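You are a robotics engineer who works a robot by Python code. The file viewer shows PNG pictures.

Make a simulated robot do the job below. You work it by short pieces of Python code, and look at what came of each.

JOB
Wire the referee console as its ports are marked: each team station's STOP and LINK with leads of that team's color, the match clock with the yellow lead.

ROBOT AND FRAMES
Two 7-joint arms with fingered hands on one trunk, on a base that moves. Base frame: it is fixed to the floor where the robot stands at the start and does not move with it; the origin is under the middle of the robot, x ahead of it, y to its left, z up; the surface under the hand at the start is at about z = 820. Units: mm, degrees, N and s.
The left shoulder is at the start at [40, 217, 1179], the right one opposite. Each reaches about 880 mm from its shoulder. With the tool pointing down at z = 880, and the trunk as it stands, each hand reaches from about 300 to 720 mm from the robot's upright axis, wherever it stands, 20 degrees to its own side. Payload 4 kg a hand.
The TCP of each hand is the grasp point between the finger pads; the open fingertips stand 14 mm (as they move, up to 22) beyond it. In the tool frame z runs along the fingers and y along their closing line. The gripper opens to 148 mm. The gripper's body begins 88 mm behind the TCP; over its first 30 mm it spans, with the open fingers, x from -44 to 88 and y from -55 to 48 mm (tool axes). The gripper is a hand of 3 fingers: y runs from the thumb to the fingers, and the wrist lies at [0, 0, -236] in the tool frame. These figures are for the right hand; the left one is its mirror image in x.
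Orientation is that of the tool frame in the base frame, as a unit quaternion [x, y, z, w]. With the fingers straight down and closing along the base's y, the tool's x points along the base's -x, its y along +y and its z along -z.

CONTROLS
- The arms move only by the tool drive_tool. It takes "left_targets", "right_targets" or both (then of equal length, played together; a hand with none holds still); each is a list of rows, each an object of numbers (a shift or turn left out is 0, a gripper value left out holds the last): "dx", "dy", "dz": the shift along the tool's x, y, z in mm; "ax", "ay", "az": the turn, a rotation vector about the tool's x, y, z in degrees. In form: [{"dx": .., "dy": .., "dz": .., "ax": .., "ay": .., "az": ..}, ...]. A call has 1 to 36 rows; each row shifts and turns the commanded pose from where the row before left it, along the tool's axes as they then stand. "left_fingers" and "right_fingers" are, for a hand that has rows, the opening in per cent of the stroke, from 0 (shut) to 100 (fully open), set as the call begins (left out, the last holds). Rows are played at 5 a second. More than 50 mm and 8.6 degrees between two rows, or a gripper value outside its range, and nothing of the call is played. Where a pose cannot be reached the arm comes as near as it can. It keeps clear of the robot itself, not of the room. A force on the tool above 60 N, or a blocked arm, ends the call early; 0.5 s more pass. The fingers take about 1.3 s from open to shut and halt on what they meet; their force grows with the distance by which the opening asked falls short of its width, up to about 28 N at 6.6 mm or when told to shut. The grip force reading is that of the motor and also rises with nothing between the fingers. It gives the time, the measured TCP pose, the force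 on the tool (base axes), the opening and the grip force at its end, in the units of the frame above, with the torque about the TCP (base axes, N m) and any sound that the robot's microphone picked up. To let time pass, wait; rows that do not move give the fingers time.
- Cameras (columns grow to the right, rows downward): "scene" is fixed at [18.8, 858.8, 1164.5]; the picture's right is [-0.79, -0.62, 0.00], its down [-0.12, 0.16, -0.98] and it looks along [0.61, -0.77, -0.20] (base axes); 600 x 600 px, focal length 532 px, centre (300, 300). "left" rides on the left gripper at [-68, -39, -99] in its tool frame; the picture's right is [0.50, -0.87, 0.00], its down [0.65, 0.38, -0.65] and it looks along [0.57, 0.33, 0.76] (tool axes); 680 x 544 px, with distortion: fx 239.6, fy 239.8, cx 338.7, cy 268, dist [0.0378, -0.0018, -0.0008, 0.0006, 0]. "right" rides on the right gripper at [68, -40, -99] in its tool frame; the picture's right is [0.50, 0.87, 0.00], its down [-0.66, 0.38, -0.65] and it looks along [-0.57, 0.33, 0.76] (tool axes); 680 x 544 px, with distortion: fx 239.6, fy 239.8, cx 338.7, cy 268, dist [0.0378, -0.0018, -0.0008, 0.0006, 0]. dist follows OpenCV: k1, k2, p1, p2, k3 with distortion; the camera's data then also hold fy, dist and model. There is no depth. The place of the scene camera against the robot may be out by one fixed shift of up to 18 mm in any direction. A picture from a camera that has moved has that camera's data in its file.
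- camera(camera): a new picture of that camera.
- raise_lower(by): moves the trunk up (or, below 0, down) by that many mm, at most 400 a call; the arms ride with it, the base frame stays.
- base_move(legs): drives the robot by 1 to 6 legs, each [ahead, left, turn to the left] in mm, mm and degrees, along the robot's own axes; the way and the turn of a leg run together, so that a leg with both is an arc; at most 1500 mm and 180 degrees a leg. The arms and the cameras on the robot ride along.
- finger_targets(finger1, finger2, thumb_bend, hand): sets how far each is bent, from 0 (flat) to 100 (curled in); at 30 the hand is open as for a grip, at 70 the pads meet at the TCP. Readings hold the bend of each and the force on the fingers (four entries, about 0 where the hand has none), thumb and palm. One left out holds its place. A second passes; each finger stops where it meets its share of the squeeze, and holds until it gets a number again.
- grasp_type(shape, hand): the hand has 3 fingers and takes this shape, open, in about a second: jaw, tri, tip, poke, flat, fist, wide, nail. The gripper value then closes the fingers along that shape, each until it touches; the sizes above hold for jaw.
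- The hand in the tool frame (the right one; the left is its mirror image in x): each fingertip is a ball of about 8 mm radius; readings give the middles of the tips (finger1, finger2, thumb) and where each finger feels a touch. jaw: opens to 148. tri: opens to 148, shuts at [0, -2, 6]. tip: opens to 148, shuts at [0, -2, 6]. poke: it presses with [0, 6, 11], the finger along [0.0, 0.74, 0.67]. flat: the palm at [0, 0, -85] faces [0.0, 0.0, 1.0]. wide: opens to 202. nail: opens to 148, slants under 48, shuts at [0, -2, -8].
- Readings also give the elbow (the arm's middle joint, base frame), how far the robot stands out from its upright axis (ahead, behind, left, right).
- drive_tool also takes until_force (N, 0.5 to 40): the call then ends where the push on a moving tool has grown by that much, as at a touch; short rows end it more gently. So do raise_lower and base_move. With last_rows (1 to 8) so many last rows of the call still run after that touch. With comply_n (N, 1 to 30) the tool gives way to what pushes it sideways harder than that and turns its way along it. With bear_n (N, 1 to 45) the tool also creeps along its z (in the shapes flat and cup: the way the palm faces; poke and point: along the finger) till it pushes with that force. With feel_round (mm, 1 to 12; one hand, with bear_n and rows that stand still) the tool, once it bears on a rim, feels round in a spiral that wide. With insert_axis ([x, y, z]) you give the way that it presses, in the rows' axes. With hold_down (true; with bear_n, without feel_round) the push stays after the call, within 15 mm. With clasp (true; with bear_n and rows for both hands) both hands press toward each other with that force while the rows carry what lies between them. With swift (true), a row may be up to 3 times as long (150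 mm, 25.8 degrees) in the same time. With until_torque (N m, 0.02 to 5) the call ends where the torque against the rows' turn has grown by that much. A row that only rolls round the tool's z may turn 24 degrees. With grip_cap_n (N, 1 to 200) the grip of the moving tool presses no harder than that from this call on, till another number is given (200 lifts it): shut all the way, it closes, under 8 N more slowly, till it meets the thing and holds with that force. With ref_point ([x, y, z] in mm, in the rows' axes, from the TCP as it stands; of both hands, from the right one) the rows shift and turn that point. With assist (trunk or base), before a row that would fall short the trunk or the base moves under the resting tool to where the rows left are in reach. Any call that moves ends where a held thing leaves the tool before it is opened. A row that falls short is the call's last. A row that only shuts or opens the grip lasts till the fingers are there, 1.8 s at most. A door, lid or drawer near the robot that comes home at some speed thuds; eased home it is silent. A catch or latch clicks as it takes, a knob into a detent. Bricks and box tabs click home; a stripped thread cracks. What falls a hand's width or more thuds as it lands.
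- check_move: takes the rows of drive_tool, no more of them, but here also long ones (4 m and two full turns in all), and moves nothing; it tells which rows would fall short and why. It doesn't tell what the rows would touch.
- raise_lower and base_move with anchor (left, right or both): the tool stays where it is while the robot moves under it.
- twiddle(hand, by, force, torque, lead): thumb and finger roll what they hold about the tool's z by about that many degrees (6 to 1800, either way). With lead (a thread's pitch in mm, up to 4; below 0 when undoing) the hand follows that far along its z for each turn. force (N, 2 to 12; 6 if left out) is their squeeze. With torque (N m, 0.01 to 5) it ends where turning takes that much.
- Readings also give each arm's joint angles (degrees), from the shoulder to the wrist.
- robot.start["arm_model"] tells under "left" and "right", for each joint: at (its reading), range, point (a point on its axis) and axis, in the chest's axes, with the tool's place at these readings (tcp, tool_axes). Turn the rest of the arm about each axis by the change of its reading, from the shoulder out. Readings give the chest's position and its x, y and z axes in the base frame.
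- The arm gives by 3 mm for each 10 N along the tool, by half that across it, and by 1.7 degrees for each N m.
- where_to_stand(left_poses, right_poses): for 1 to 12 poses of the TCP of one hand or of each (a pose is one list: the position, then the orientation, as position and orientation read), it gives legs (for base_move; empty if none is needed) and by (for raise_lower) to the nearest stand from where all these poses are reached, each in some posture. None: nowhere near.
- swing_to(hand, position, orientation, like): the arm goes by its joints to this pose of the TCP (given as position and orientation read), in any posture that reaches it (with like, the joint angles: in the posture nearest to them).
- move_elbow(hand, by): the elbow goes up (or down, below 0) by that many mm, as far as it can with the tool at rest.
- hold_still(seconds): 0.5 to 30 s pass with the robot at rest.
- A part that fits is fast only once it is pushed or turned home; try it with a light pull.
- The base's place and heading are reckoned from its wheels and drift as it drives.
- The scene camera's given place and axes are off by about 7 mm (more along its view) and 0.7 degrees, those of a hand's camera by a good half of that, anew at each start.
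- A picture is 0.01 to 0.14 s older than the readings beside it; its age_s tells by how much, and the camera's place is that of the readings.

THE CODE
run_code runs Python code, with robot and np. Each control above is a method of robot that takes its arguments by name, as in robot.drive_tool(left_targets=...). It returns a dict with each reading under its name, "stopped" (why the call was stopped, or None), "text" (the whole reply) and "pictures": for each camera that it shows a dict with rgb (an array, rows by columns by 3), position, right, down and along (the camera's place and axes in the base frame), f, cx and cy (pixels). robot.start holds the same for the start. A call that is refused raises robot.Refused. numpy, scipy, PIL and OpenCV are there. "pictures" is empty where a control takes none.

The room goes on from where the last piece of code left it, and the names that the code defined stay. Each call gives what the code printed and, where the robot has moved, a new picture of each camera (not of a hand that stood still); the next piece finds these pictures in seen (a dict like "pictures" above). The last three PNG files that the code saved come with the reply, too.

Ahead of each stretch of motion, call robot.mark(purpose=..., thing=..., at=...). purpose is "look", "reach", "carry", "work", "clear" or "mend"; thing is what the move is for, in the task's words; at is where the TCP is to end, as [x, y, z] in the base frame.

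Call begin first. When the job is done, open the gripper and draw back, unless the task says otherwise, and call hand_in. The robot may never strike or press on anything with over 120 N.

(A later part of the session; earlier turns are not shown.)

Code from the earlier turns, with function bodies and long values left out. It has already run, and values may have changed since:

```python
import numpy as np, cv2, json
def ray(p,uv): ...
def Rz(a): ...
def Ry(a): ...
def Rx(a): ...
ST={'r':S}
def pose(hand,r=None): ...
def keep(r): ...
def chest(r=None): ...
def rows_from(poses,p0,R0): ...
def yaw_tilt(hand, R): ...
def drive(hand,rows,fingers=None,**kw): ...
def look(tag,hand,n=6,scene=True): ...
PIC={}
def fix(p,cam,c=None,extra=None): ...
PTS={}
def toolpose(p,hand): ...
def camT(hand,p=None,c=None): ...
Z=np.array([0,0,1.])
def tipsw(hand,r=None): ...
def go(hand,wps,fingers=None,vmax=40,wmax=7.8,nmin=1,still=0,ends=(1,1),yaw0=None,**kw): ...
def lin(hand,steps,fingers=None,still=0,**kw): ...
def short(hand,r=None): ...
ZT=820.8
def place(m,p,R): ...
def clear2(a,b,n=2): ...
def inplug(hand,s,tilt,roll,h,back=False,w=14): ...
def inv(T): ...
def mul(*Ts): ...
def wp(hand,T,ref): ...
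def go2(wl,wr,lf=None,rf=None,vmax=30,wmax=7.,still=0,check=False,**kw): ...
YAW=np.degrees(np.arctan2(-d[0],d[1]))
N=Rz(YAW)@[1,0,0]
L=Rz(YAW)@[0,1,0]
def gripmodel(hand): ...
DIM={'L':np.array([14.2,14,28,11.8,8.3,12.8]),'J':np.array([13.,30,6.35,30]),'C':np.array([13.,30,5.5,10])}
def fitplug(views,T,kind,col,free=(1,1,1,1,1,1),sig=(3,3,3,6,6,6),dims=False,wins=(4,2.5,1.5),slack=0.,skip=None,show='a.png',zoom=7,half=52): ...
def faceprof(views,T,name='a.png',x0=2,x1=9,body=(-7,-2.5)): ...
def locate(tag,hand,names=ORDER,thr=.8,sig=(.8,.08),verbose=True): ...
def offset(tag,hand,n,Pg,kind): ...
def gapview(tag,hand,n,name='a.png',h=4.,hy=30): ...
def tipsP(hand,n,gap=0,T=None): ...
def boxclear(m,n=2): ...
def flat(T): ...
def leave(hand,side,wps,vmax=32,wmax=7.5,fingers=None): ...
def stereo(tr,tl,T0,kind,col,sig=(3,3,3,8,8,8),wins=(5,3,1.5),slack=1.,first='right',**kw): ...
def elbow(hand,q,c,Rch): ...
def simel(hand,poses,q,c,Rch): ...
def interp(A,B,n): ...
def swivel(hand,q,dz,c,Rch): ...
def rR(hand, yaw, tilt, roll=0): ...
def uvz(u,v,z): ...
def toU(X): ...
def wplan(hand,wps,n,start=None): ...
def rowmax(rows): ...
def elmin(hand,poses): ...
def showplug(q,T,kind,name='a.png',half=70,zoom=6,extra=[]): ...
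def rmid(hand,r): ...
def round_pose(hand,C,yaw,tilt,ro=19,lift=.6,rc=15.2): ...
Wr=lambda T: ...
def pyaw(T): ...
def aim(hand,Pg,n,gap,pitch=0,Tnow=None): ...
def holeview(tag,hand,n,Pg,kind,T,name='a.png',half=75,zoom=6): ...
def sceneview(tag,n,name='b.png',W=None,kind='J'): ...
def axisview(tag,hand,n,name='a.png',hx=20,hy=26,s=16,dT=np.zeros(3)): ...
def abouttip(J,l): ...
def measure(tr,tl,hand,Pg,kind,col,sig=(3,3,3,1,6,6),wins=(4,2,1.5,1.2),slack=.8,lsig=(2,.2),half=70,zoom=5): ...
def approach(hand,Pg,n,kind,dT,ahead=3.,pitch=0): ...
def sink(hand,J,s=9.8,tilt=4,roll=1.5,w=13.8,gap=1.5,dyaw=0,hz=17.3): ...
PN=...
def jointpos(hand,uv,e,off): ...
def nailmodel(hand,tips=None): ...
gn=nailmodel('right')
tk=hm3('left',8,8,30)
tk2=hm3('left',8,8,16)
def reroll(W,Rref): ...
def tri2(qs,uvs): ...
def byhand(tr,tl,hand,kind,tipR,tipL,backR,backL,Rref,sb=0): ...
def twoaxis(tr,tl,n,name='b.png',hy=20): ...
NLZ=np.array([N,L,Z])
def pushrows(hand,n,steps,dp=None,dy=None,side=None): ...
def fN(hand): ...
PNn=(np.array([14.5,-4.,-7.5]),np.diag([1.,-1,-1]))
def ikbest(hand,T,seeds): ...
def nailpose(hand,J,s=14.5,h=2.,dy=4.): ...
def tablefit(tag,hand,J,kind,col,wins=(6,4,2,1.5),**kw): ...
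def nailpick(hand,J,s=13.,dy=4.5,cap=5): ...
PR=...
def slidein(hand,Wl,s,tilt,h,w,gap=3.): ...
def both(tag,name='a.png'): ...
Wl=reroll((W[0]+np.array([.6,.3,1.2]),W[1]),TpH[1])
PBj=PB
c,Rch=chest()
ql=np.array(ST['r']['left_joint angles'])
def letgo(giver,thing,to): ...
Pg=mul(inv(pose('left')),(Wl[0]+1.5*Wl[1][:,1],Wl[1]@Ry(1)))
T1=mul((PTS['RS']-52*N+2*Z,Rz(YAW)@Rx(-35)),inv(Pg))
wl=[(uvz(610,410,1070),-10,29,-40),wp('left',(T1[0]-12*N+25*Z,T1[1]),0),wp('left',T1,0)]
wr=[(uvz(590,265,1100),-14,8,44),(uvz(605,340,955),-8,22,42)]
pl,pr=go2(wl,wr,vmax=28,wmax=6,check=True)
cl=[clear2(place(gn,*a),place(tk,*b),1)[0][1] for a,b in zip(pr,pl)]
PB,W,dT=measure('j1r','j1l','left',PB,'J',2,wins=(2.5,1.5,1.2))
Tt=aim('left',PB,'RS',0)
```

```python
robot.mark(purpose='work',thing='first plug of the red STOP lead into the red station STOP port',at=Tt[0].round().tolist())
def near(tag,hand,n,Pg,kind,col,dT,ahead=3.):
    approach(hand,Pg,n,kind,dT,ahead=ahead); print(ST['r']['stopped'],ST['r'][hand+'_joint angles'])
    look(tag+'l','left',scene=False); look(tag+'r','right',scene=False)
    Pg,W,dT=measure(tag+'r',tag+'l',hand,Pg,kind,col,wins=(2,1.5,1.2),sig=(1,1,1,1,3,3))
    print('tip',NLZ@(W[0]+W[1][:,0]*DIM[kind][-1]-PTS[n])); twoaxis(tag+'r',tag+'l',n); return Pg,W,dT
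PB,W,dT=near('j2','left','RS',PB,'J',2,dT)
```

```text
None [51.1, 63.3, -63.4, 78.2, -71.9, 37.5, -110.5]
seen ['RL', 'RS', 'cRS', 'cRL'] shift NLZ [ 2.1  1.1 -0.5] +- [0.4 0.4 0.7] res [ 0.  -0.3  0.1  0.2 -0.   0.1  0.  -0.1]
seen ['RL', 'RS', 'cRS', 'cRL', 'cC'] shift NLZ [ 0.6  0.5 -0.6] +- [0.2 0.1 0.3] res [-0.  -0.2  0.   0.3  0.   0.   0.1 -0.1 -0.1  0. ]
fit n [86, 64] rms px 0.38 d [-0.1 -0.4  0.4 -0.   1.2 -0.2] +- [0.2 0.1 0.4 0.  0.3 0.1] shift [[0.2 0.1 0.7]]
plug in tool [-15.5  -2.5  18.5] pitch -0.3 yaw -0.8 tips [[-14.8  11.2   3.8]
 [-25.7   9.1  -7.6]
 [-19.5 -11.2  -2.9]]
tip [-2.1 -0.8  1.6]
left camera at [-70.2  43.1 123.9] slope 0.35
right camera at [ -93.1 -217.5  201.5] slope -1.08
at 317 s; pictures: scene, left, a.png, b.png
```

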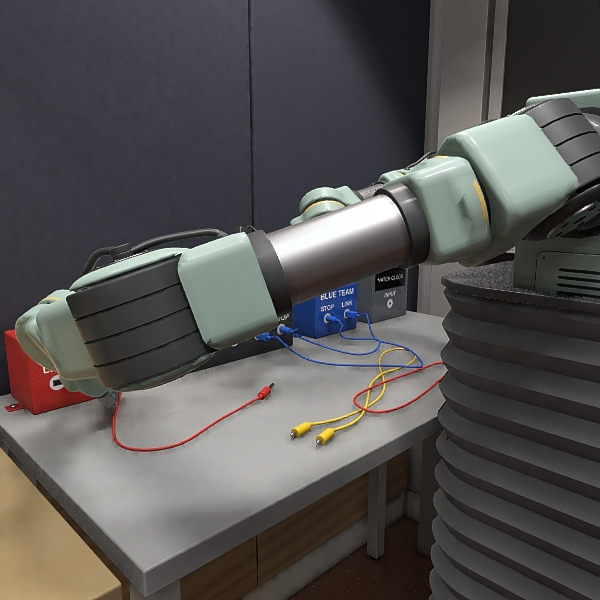

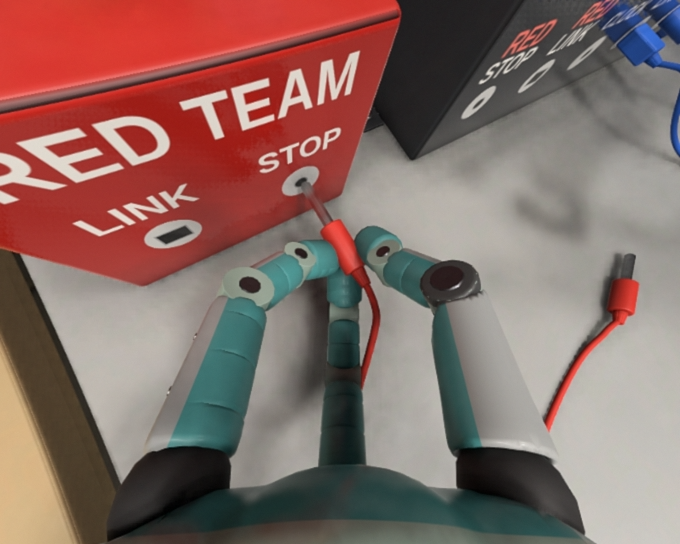

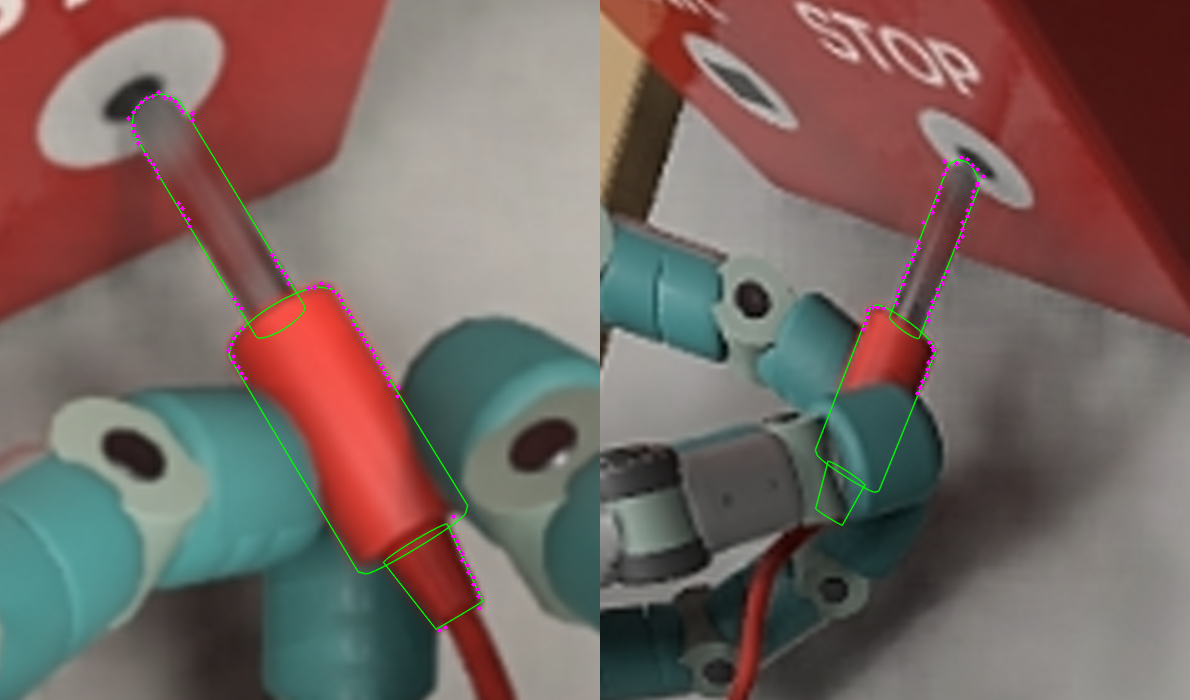

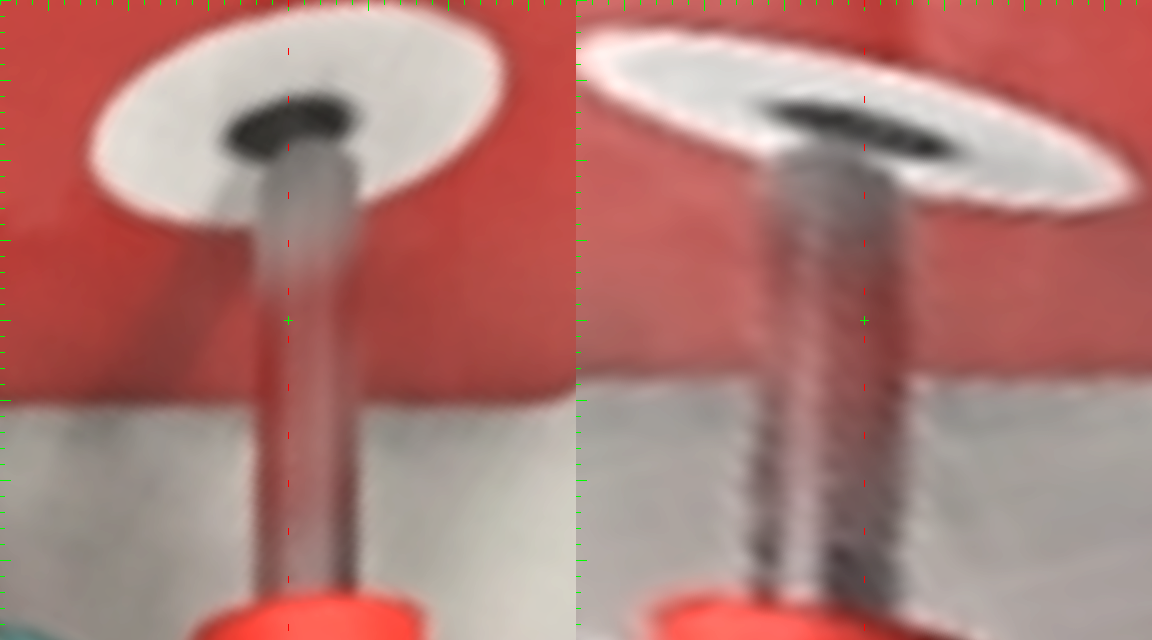

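```python
def pressin(hand,n,corr,ahead,pin=29.8,first=13,F2=15.5):
    P00=pose(hand)[0]; k=int(np.ceil((first+ahead-2.5)/3.2)); st=[.3,.7,1.5]+[(first+ahead-2.5)/k]*k
    drive(hand,pushrows(hand,n,st,side=[corr*.75,corr*.25]+[0]*(k+1)),until_force=7); fN(hand); d=NLZ@(pose(hand)[0]-P00); print('moved',d)
    if ST['r']['stopped']: return False
    rest=pin+ahead-d[0]+6.5; k=int(np.ceil((rest-5.5)/3.8)); st=[(rest-5.5)/k]*k+[2.2,1.8,1.5]
    drive(hand,pushrows(hand,n,st),until_force=F2); fN(hand); print('moved',NLZ@(pose(hand)[0]-P00)); return True
ok=pressin('left','RS',.5*L-1.8*Z,2.1)
look('j3l','left',scene=False); look('j3r','right',scene=False); twoaxis('j3r','j3l','RS')
```

```text
t 318.6 stop None at [684.8 514.3 863.8] F(NLZ) [-2.4  0.2  0.2] ff [12.3, 8.6, 0.1, 0.0, 19.1, 0.1]
moved [14.3 -1.5 -1.5]
t 320.5 stop None at [705.1 513.1 862.8] F(NLZ) [-11.5   0.5  -0.1] ff [12.8, 8.4, 0.0, 0.0, 19.4, 0.1] snap
moved [34.7 -2.7 -2.5]
left camera at [-34.6  43.1 120.9] slope 0.36
right camera at [ -94.8 -217.1  201.8] slope -1.08
at 320 s; pictures: scene, left, b.png
```

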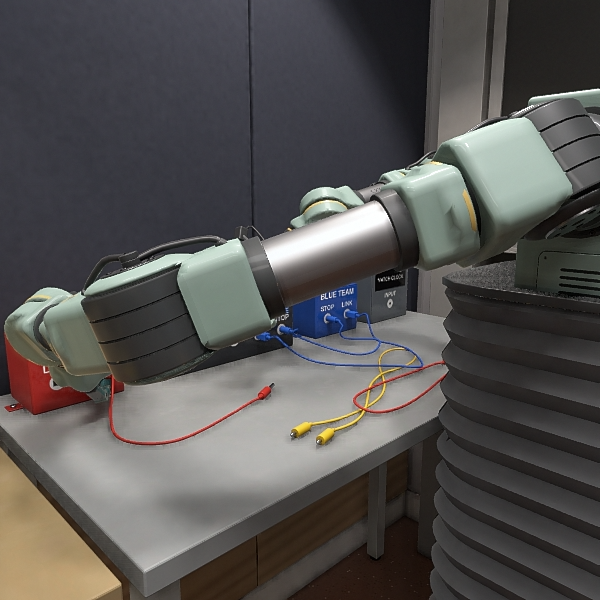

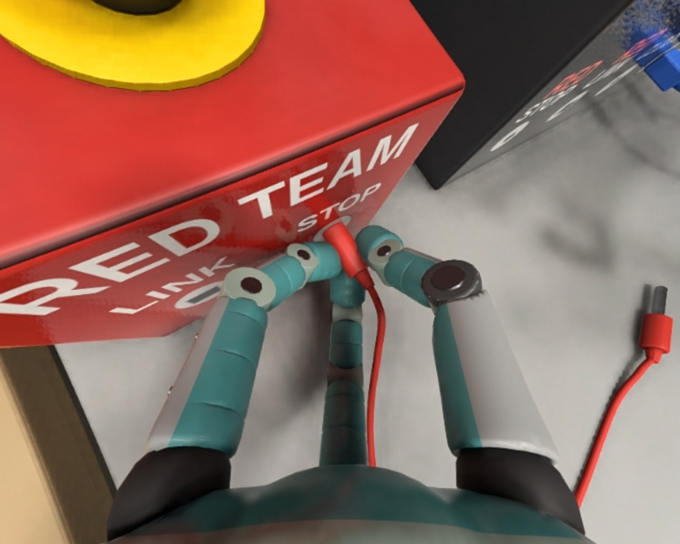

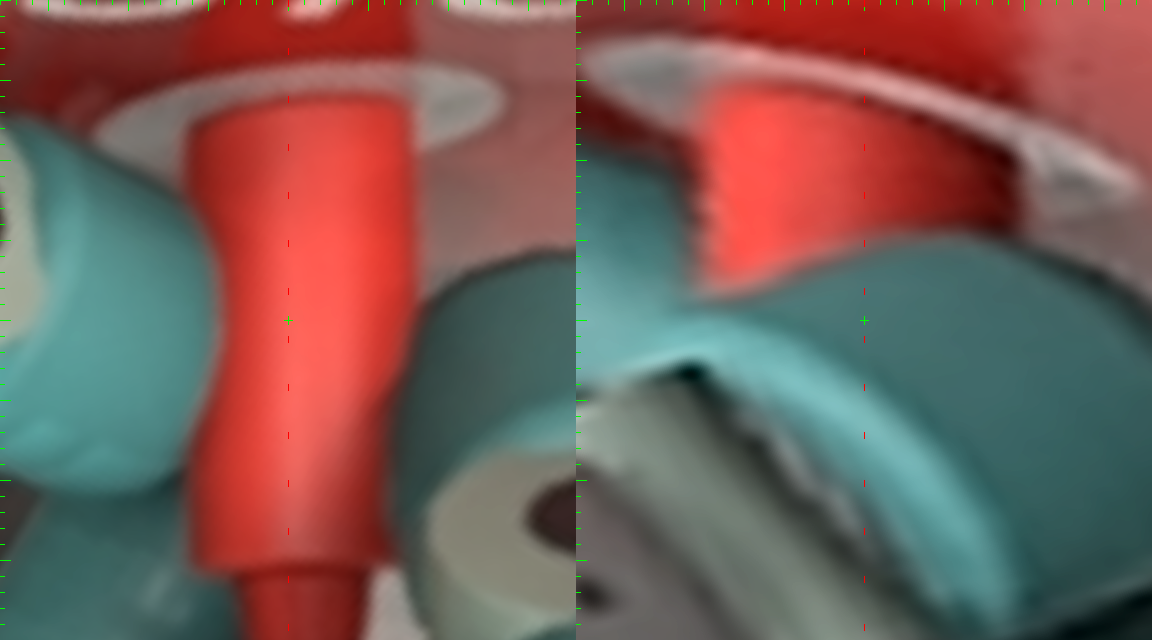

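```python
def pullcheck(hand,n,F=4.5):
    f0=-(np.array(ST['r'][hand+'_ft_force'])@N); k=int(np.ceil(f0*.4/2.5))
    drive(hand,pushrows(hand,n,[-2.5]*k+[-1.2]*4),until_force=min(40,f0+F)); print('pressed with',round(f0,1)); fN(hand)
pullcheck('left','RS')
look('j4l','left',scene=False); look('j4r','right',scene=False); twoaxis('j4r','j4l','RS')
def guess(tag,hand,uvtip,uvfront,r=6.9):
    q=fix(PIC[tag][hand],hand); P_=[]
    for uv in(uvtip,uvfront):
        o,d=ray(q,np.array(uv,float)); P_.append(o+d*(ZT+r-o[2])/d[2])
    d=P_[0]-P_[1]; return (P_[1],Rz(np.degrees(np.arctan2(d[1],d[0]))))
J=guess('j4r','right',(430,338),(396,333)); J=tablefit('j4r','right',J,'J',2,wins=(4,2,1.5)); print(J[0],toU(J[0]),pyaw(J))
```

```text
pressed with 11.5
t 321.9 stop None at [703.3 513.1 863.4] F(NLZ) [ 6.6  1.1 -0.3] ff [12.5, 8.4, 0.0, 0.0, 17.6, 0.0]
left camera at [-37.3  42.8 121. ] slope 0.35
right camera at [ -92.2 -217.7  201.5] slope -1.08
fit n [106] rms px 0.45 d [ 0.6 -0.6 -0.   0.  -0.  -1.5] +- [0.2 0.1 0.  0.  0.  0.2]
[582.5 221.1 827.7] [547.6 297.3 827.7] -69.2479643980061
at 322 s; pictures: scene, b.png, a.png
```

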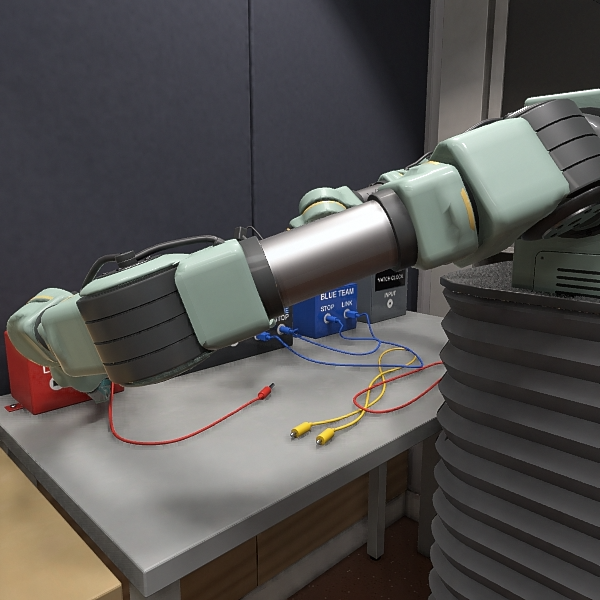

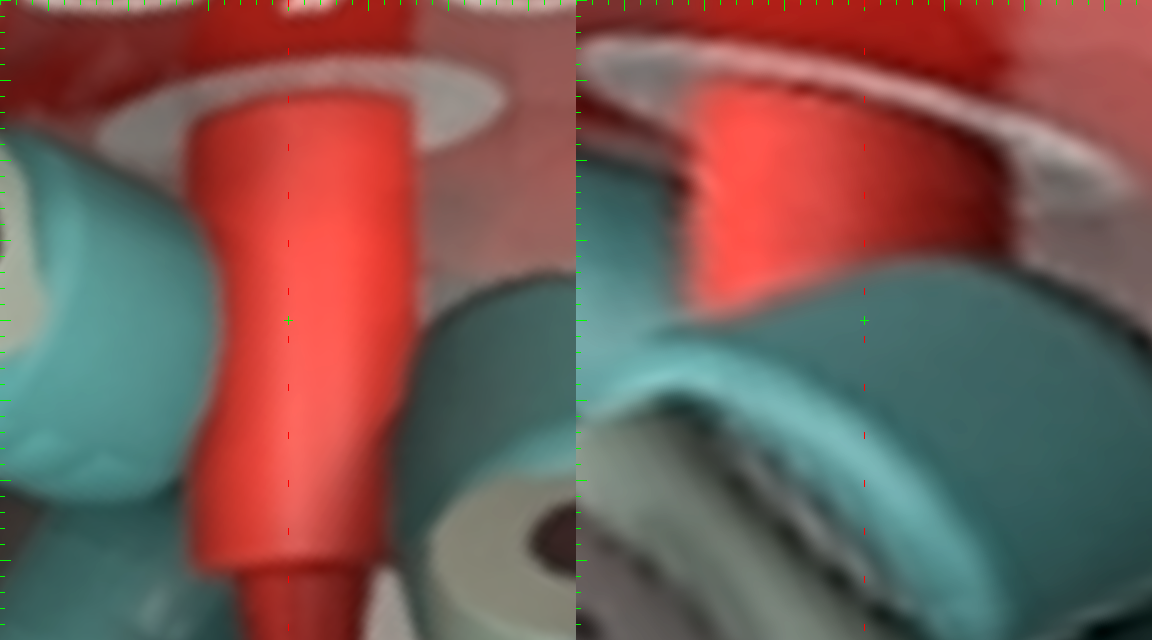

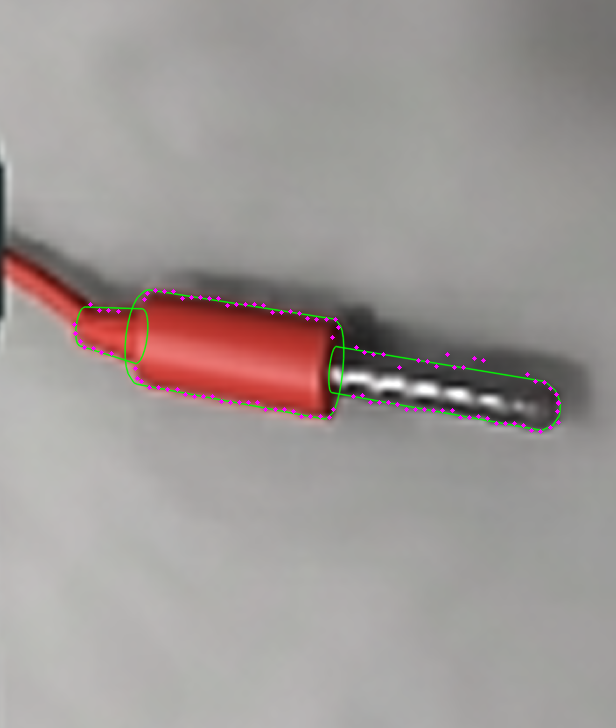

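```python
def release(hand,thing,to,back=55):
    robot.mark(purpose='clear',thing=thing,at=np.round(to).tolist())
    f=np.array(ST['r'][hand+'_ft_force'])@N
    if f>2.5: lin(hand,[.35*f*N])
    keep(robot.finger_targets(finger1=68,finger2=66,thumb_bend=59,hand=hand)); fN(hand)
    T_=pose(hand); sd=T_[1][:,1]*(3+.6*max(ST['r'][hand+'_finger forces']))
    ps=[(T_[0]+sd*.6,T_[1]),(T_[0]+sd-1.5*T_[1][:,2],T_[1])]+[(T_[0]+sd-d*T_[1][:,2],T_[1]) for d in(10,28,back)]
    r=drive(hand,rows_from(ps,*T_)); fN(hand)
    if r['stopped'] and 'left the tool' in r['stopped']: go(hand,[wp(hand,ps[-1],0)],vmax=22)
TpH=(uvz(605,325,915),Rz(YAW)@Rz(-10)@Ry(8)@Rx(-45)); TB=mul(TpH,inplug('left',20.5,33,0,-1.5,w=13.8)); Pn_,Rn_=nailpose('right',J,13)
wl=[(uvz(590,510,960),-14,34,-40),wp('left',(TB[0]-135*TB[1][:,2],TB[1]),0)]; wr=[(Pn_+45*Z,pyaw(J),0,0)]
release('left','first plug of the red STOP lead',wl[-1][0])
pl,pr=go2(wl,wr,vmax=28,wmax=7,check=True); cl=[clear2(place(gn,*a),place(tk,*b),1)[0][1] for a,b in zip(pr,pl)]; print(min(cl),elmin('right',pr+[(Pn_,Rn_)])[1:],elmin('left',pl)[1:],min(boxclear(place(gn,*a))[0] for a in pr))
if min(cl)>25:
    robot.mark(purpose='reach',thing='second plug of the red STOP lead',at=Pn_.round().tolist())
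    go2(wl,wr,rf=18,vmax=28,wmax=7); short('right')
    look('p5r','right'); J=tablefit('p5r','right',J,'J',2,wins=(5,3,1.5)); print(J[0],pyaw(J))
```

```text
t 324.0 stop None at [702.  514.9 862.5] F(NLZ) [ 0.8  0.7 -0.1] ff [1.6, 0.0, 0.0, 0.1, 0.0, 0.0]
t 325.7 stop None at [665.4 545.7 891.4] F(NLZ) [ 0.4 -0.9 -0.6] ff [0.1, 0.0, 0.0, 0.0, 0.1, 0.1]
12 every row is in reach
left fingertips at the last pose, as now bent (base frame): [[602.0, 352.0, 999.0], [579.0, 351.0, 992.0], [588.0, 327.0, 1021.0]]
right fingertips at the last pose, as now bent (base frame): [[569.0, 204.0, 876.0], [551.0, 250.0, 876.0], [600.0, 242.0, 877.0]]
36.8 (array([  85.,  -19., -110.,   52., -107.,   86.,   17.]), np.float64(0.0), 4) (array([ 67.,  76., -65., 108., -83.,  63., -77.]), np.float64(0.0), 36) (94.3, 'con', 'f1_2')
t 328.5 stop: None | p [574.  232.9 867.8] ytr [-69.2  -0.1   0.1] F [0.2, -0.2, -0.6] mean None T [-0.02, 0.01, -0.01]
   bend [68.0, 68.0, 57.0] ff [0.0, 0.1, 0.1, 0.0, 0.1, 0.0] grip 0.1 tips [[18.1, 10.5, -8.2], [-17.9, 10.7, -8.3], [0.2, -21.2, -8.6]]
   + left joints allow a turn about the tool's z of [90.0, -250.0]
   + right joints allow a turn about the tool's z of [160.0, -190.0]
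   + stops so far 1
fit n [153] rms px 0.4 d [-0.3  1.  -0.  -0.  -0.   0.3] +- [0.1 0.  0.  0.  0.  0.1]
[583.3 221.7 827.7] -68.96043991014103
at 329 s; pictures: scene, right, left, a.png
```

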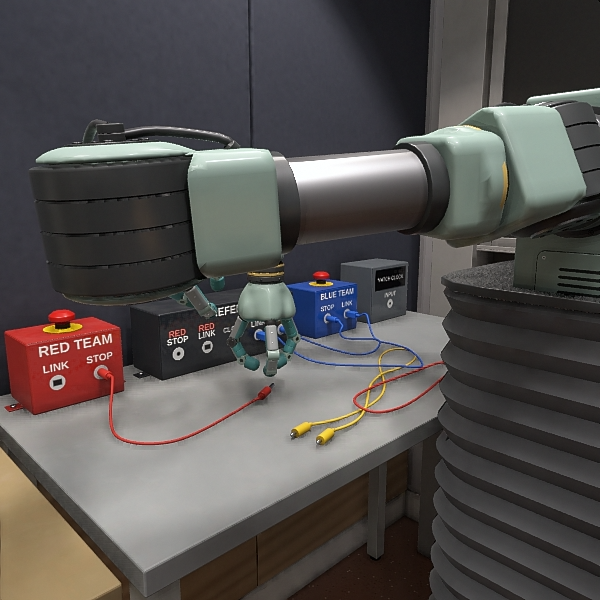

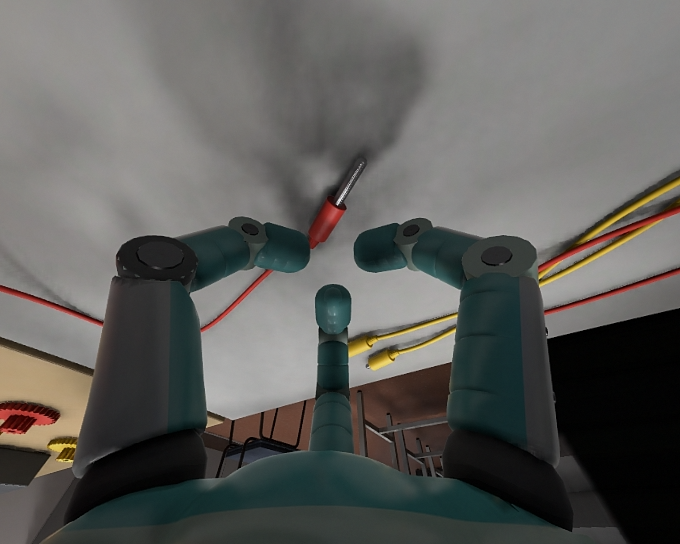

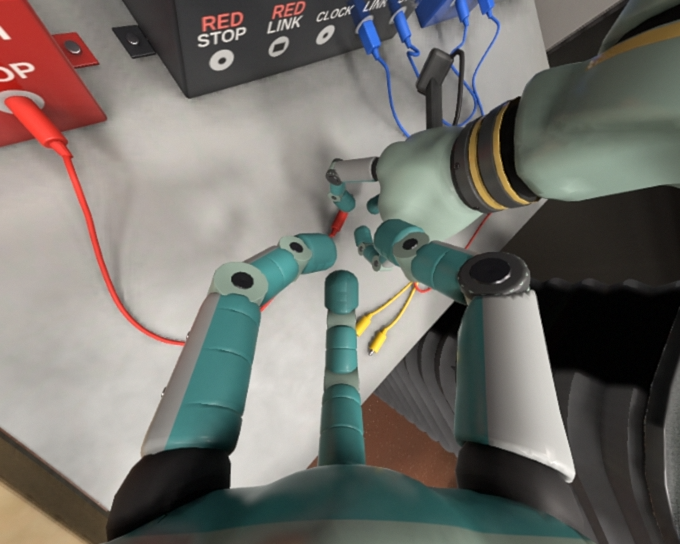

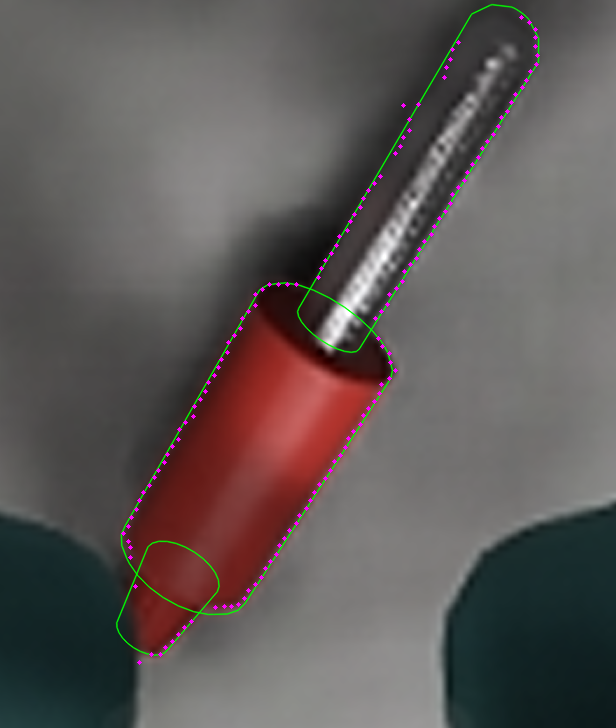

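```python
t=robot.check_move(right_targets=[dict(dz=26.),dict(dz=26.)])['text']; print(t,ST['r']['right_joint angles'])
if t.startswith('every'):
    nailpick('right',J)
    look('p6r','right',scene=False)
    PR=fitplug([camT('right',PIC['p6r']['right'])],PR,'J',2,free=(1,1,1,0,1,1),sig=(1.5,1,1,1,3,3),wins=(3,2,1.5)); print(PR[0],PR[1][:,0]*57.3)
```

```text
every row is in reach
right fingertips at the last pose, as now bent (base frame): [[571.0, 211.0, 824.0], [557.0, 245.0, 824.0], [593.0, 239.0, 824.0]] [91.6, -17.8, -109.1, 57.3, -103.9, 88.2, 18.5]
t 331.1 stop None at [538.4 305.3 819. ] F(NLZ) [ 0.2 -0.3  0.3] ff [1.4, 1.0, 0.0, 0.0, 0.4, 0.0]
height -1.7999999999999545 [[  6.9 -15.8  -0.5]
 [-29.1 -15.8  -0.4]
 [-10.9  16.   -0.1]]
t 332.7 stop None at [539.  307.  819.1] F(NLZ) [ 0.3 -0.   2.8] ff [3.7, 1.6, 0.0, 0.0, 5.5, 0.1]
t 333.9 stop: None | p [575.3 230.3 841.9] ytr [-69.1   0.    0.2] F [0.2, 0.6, -0.4] mean None T [0.01, 0.0, -0.01]
   bend [71.0, 72.0, 58.0] ff [2.5, 1.0, 0.0, 0.0, 3.7, 0.0] grip 3.7 tips [[13.6, 8.7, -8.1], [-12.8, 8.8, -9.3], [-0.3, -16.8, -8.1]]
   + right_touch [[8.9, 4.7, -9.2], [-12.5, 1.4, -9.1], [-1.1, -11.3, -9.3]]
   + right joints allow a turn about the tool's z of [160.0, -190.0]
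   + stops so far 1
fit n [124] rms px 0.92 d [-4.  -2.9 -3.7  0.   7.8 -5.4] +- [0.4 0.4 0.8 0.  1.2 0.6]
[ 6.8 -0.7 -2.7] [56.2  8.6  7. ]
at 334 s; pictures: scene, right, a.png
```

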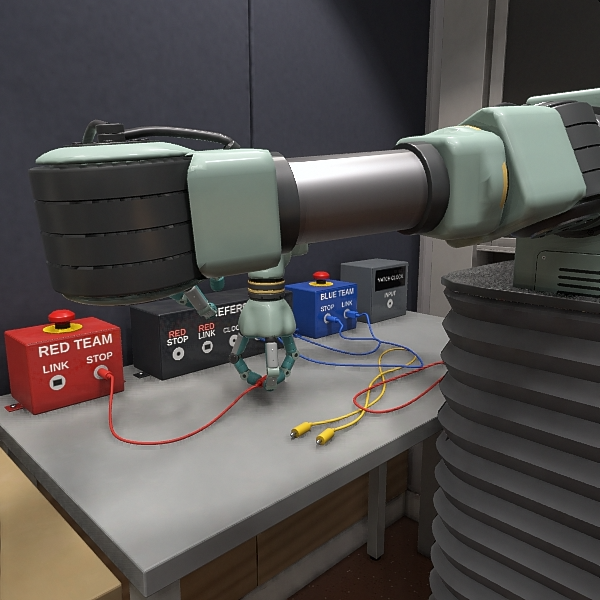

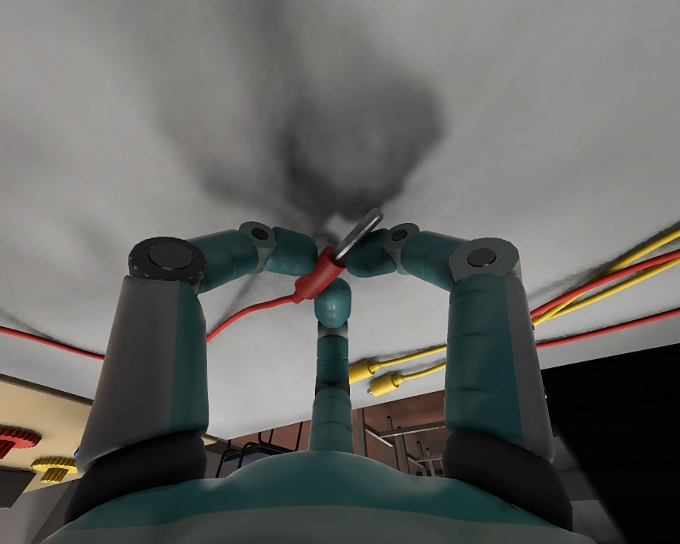

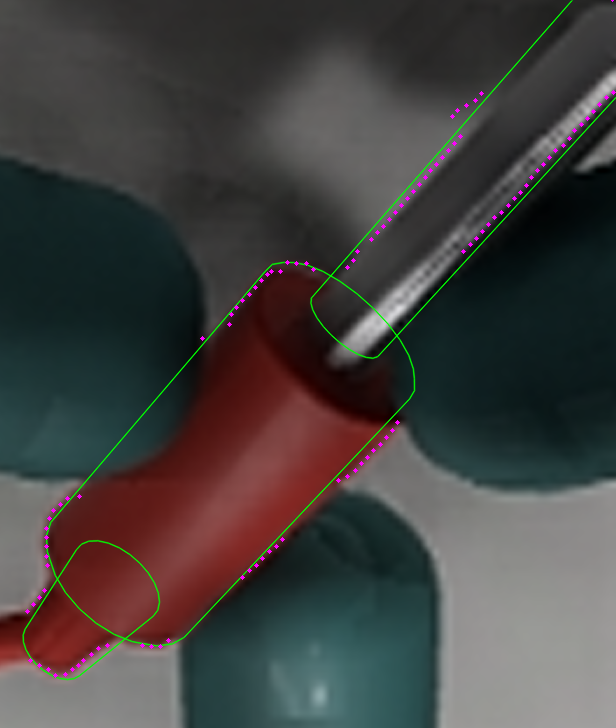

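```python
def bestfit(views,T0,kind,col,starts,**kw):
    import io,contextlib,re
    res=[]
    for d in starts:
        b=io.StringIO()
        with contextlib.redirect_stdout(b): T_=fitplug(views,(T0[0]+T0[1]@np.array(d[:3],float),T0[1]@Ry(d[3])@Rz(d[4])),kind,col,show=None,**kw)
        m=re.search(r'fit n \[(.*?)\] rms px ([\d.]+)',b.getvalue()); n=sum(map(int,m.group(1).split(','))); res.append((float(m.group(2))/n**.5,n,m.group(2),T_))
    res.sort(key=lambda a:a[0]); print([(a[1],a[2]) for a in res]); return res[0][3]
vq=[camT('right',PIC['p6r']['right'])]
PR=bestfit(vq,(np.array([9.5,-2.8,-7]),PN[1]),'J',2,[(x,y,0,0,a) for x in(-1,0.5) for y in(-1,0) for a in(-2,-5)],free=(1,1,1,0,1,1),sig=(1.5,1,1,1,3,3),wins=(2,1.5)); print(PR[0],PR[1][:,0]*57.3)
showplug(vq[0],PR,'J','b.png')
PR=reroll(PR,PNn[1])
TA=mul(TpH,(np.zeros(3),Rx(90)),inv(PR))
wr=[(uvz(555,305,885),-52,-2,14),wp('right',TA,-20)]; wl=[wp('left',(TB[0]-70*TB[1][:,2],TB[1]),0)]
pl,pr=go2(wl,wr,vmax=24,wmax=7,check=True); cl=[clear2(place(gn,*a),place(tk,*b),1)[0][1] for a,b in zip(pr,pl)]; print(cl,elmin('right',pr)[1:],elmin('left',pl)[1:],min(boxclear(place(gn,*a))[0] for a in pr))
```

```text
[(135, '0.43'), (133, '0.45'), (134, '0.47'), (132, '0.47'), (132, '0.48'), (137, '0.49'), (131, '0.53'), (135, '0.58')]
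[ 8.4 -1.8 -6.5] [56.8  7.4  0.8]
11 every row is in reach
left fingertips at the last pose, as now bent (base frame): [[617.0, 306.0, 955.0], [594.0, 304.0, 948.0], [603.0, 281.0, 977.0]]
right fingertips at the last pose, as now bent (base frame): [[645.0, 232.0, 909.0], [619.0, 238.0, 910.0], [636.0, 253.0, 927.0]]
[44.5, 34.3, 34.6, 35.0, 36.0, 39.6, 37.8, 31.1, 27.2, 26.3, 26.9] (array([ 78.,   4., -89.,  69., -93.,  52., -43.]), np.float64(0.0), 6) (array([ 63.,  69., -66., 108., -90.,  57., -71.]), np.float64(0.0), 36) (66.3, 'con', 'cam')
at 334 s; pictures: scene, b.png
```

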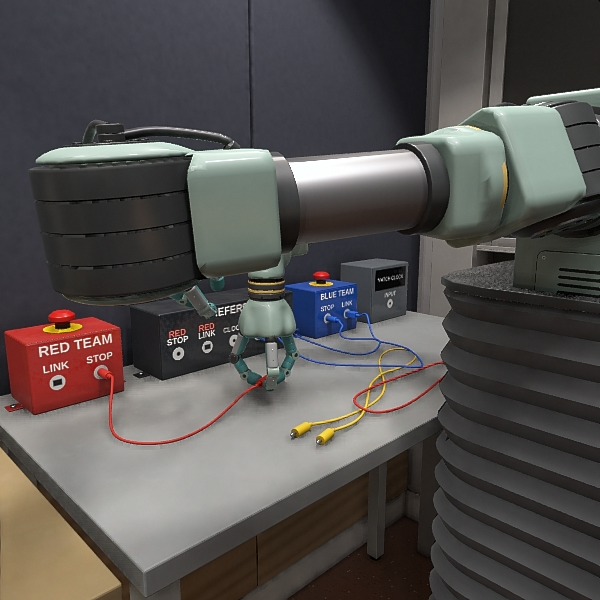

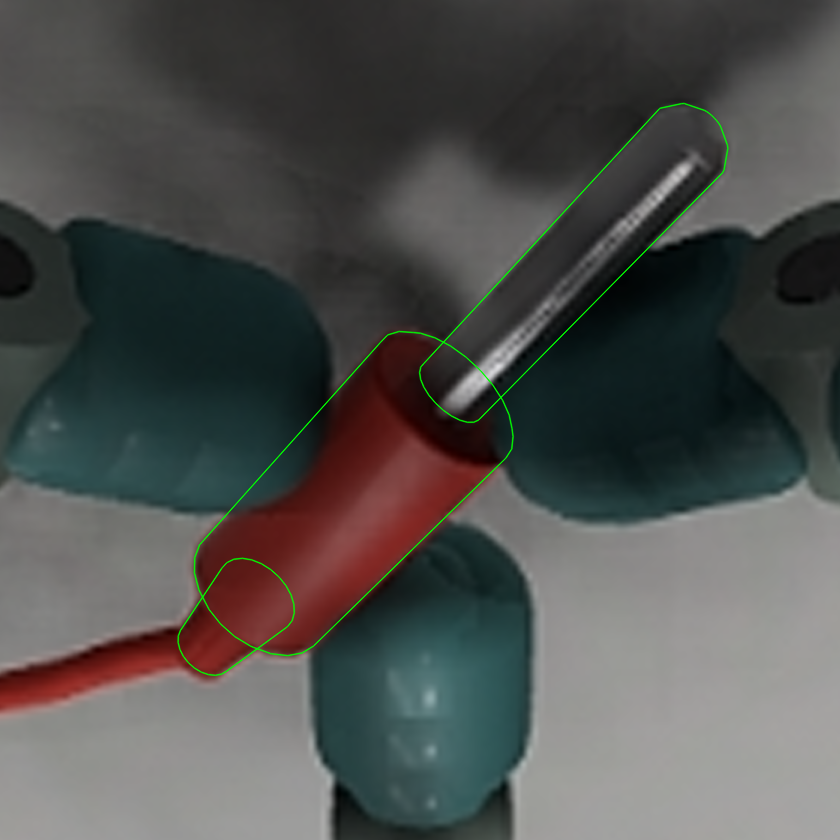

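```python
gn2=nailmodel('right')
for rollg in (90,95,100):
    g=place(gn2,*mul((np.zeros(3),Rx(rollg)),inv(PR)))
    for h in (-1.5,-.5): print(rollg,h,clear2(g,place(tk2,*inplug('left',20.5,33,0,h,w=13.8)),4))
robot.mark(purpose='carry',thing='second plug of the red STOP lead',at=TA[0].round().tolist())
keep(robot.finger_targets(finger1=70,finger2=70,thumb_bend=58,hand='left'))
go2(wl,wr,vmax=24,wmax=7); short('right')
look('h10r','right',scene=False); look('h10l','left',scene=False)
W=stereo('h10r','h10l',mul(toolpose(PIC['h10r']['right'],'right'),PR),'J',2,wins=(2.5,2,1.5))
```

```text
90 -1.5 [(('f2_0', 'thnail'), -1.7), (('f2_0', 'th0'), -0.8), (('thnail', 'f-0'), -0.0), (('th_0', 'f-0'), 3.2)]
90 -0.5 [(('f2_0', 'thnail'), -1.3), (('thnail', 'f-0'), -0.4), (('f2_0', 'th0'), 0.1), (('th_0', 'f-0'), 3.0)]
95 -1.5 [(('f2_0', 'thnail'), -0.6), (('f2_0', 'th0'), -0.2), (('thnail', 'f-0'), 1.0), (('f2_0', 'f+nail'), 2.4)]
95 -0.5 [(('f2_0', 'thnail'), -0.2), (('thnail', 'f-0'), 0.6), (('f2_0', 'th0'), 0.7), (('f2_0', 'f+nail'), 2.5)]
100 -1.5 [(('f2_0', 'th0'), 0.4), (('f2_0', 'thnail'), 0.5), (('f2_0', 'f+nail'), 1.3), (('thnail', 'f-0'), 2.0)]
100 -0.5 [(('f2_0', 'thnail'), 0.9), (('f2_0', 'th0'), 1.3), (('f2_0', 'f+nail'), 1.4), (('thnail', 'f-0'), 1.6)]
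t 337.6 stop: None | p [632.8 247.9 907.9] ytr [-15.   -2.8  45.3] F [0.5, 0.3, 0.1] mean None T [-0.01, 0.01, 0.01]
   bend [71.0, 71.0, 58.0] ff [2.8, 1.5, 0.0, 0.0, 3.9, 0.0] grip 3.6 tips [[13.6, 8.7, -8.1], [-14.2, 7.5, -8.8], [-0.3, -16.8, -8.1]]
   + right_touch [[10.1, 5.0, -7.9], [-13.2, 2.1, -7.6], [-0.9, -11.8, -8.0]]
   + left joints allow a turn about the tool's z of [100.0, -240.0]
   + right joints allow a turn about the tool's z of [210.0, -130.0]
   + stops so far 1
fit n [113, 53] rms px 0.56 d [ 0.2  0.   1.  -3.8 -1.9 -0.5] +- [0.1 0.1 0.3 3.  0.2 0.1] shift [[1.2 0.5 1.5]]
at 338 s; pictures: scene, right, left, a.png
```

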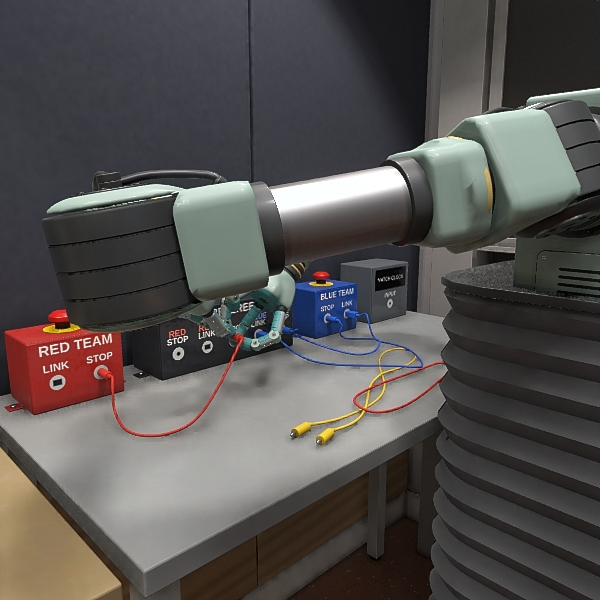

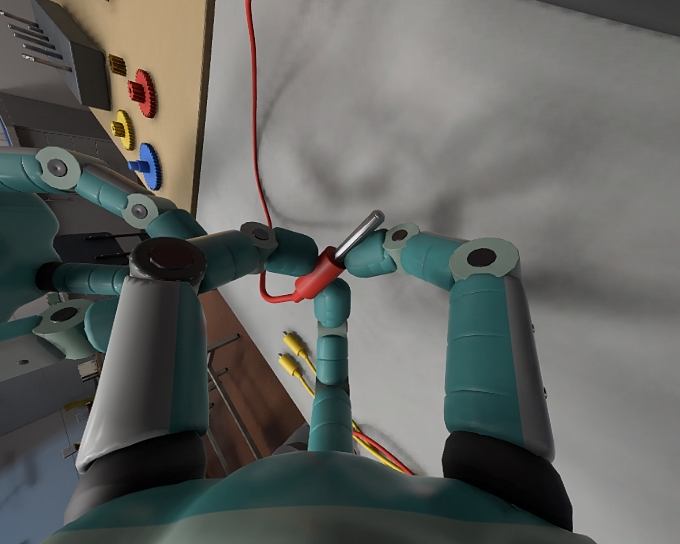

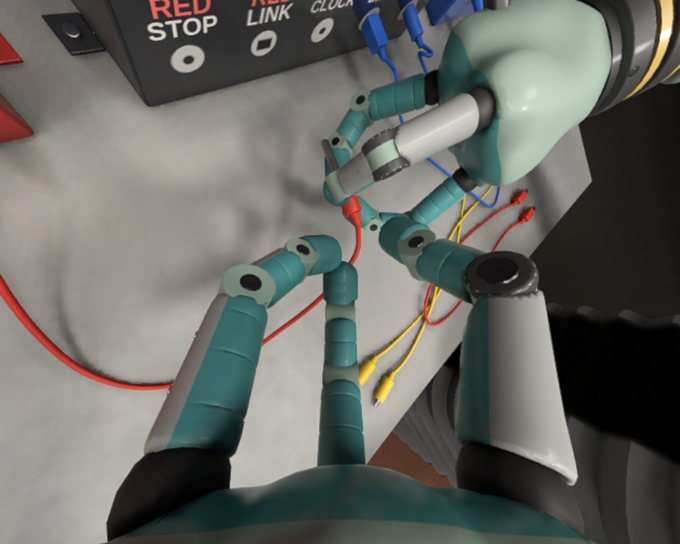

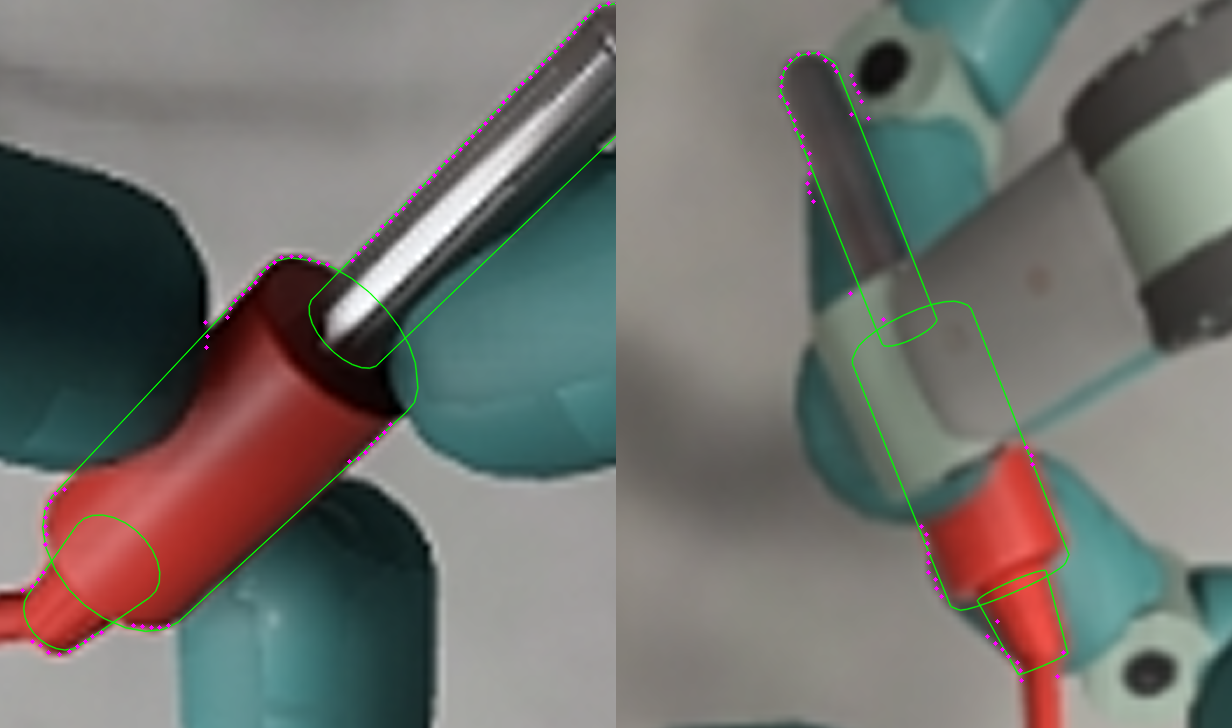

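```python
Wl=reroll((W[0]+np.array([1.2,.5,1.6]),W[1]),TpH[1]@Rx(-7))
robot.mark(purpose='reach',thing='second plug of the red STOP lead',at=TB[0].round().tolist())
TB=slidein('left',Wl,20.5,33,-1.,13.8); print(ST['r']['right_finger forces'],ST['r'].get('left_touch'))
tp=(tipsw('left')-Wl[0])@Wl[1]
if abs(tp[:2,1].mean()-13)<1.8 and abs(tp[2,2]+1)<2.2 and max(ST['r']['left_finger forces'][:2])>.3:
    keep(robot.finger_targets(thumb_bend=75,hand='left')); short('left'); print(ST['r']['right_finger forces'])
both('h11')
```

```text
off [-0.1  3.   0.6] None [0.1, 0.0, 0.0, 0.0, 0.0, 0.0]
off [-0.4  0.5 -0.3] None [0.1, 0.0, 0.0, 0.0, 0.1, 0.0] tips [[-15.9  12.9   2. ]
 [-26.4  12.6  -4.2]
 [-21.3 -23.1  -0.7]]
[2.7, 1.7, 0.1, 0.0, 3.9, 0.0] None
at 341 s; pictures: scene, left, a.png
```

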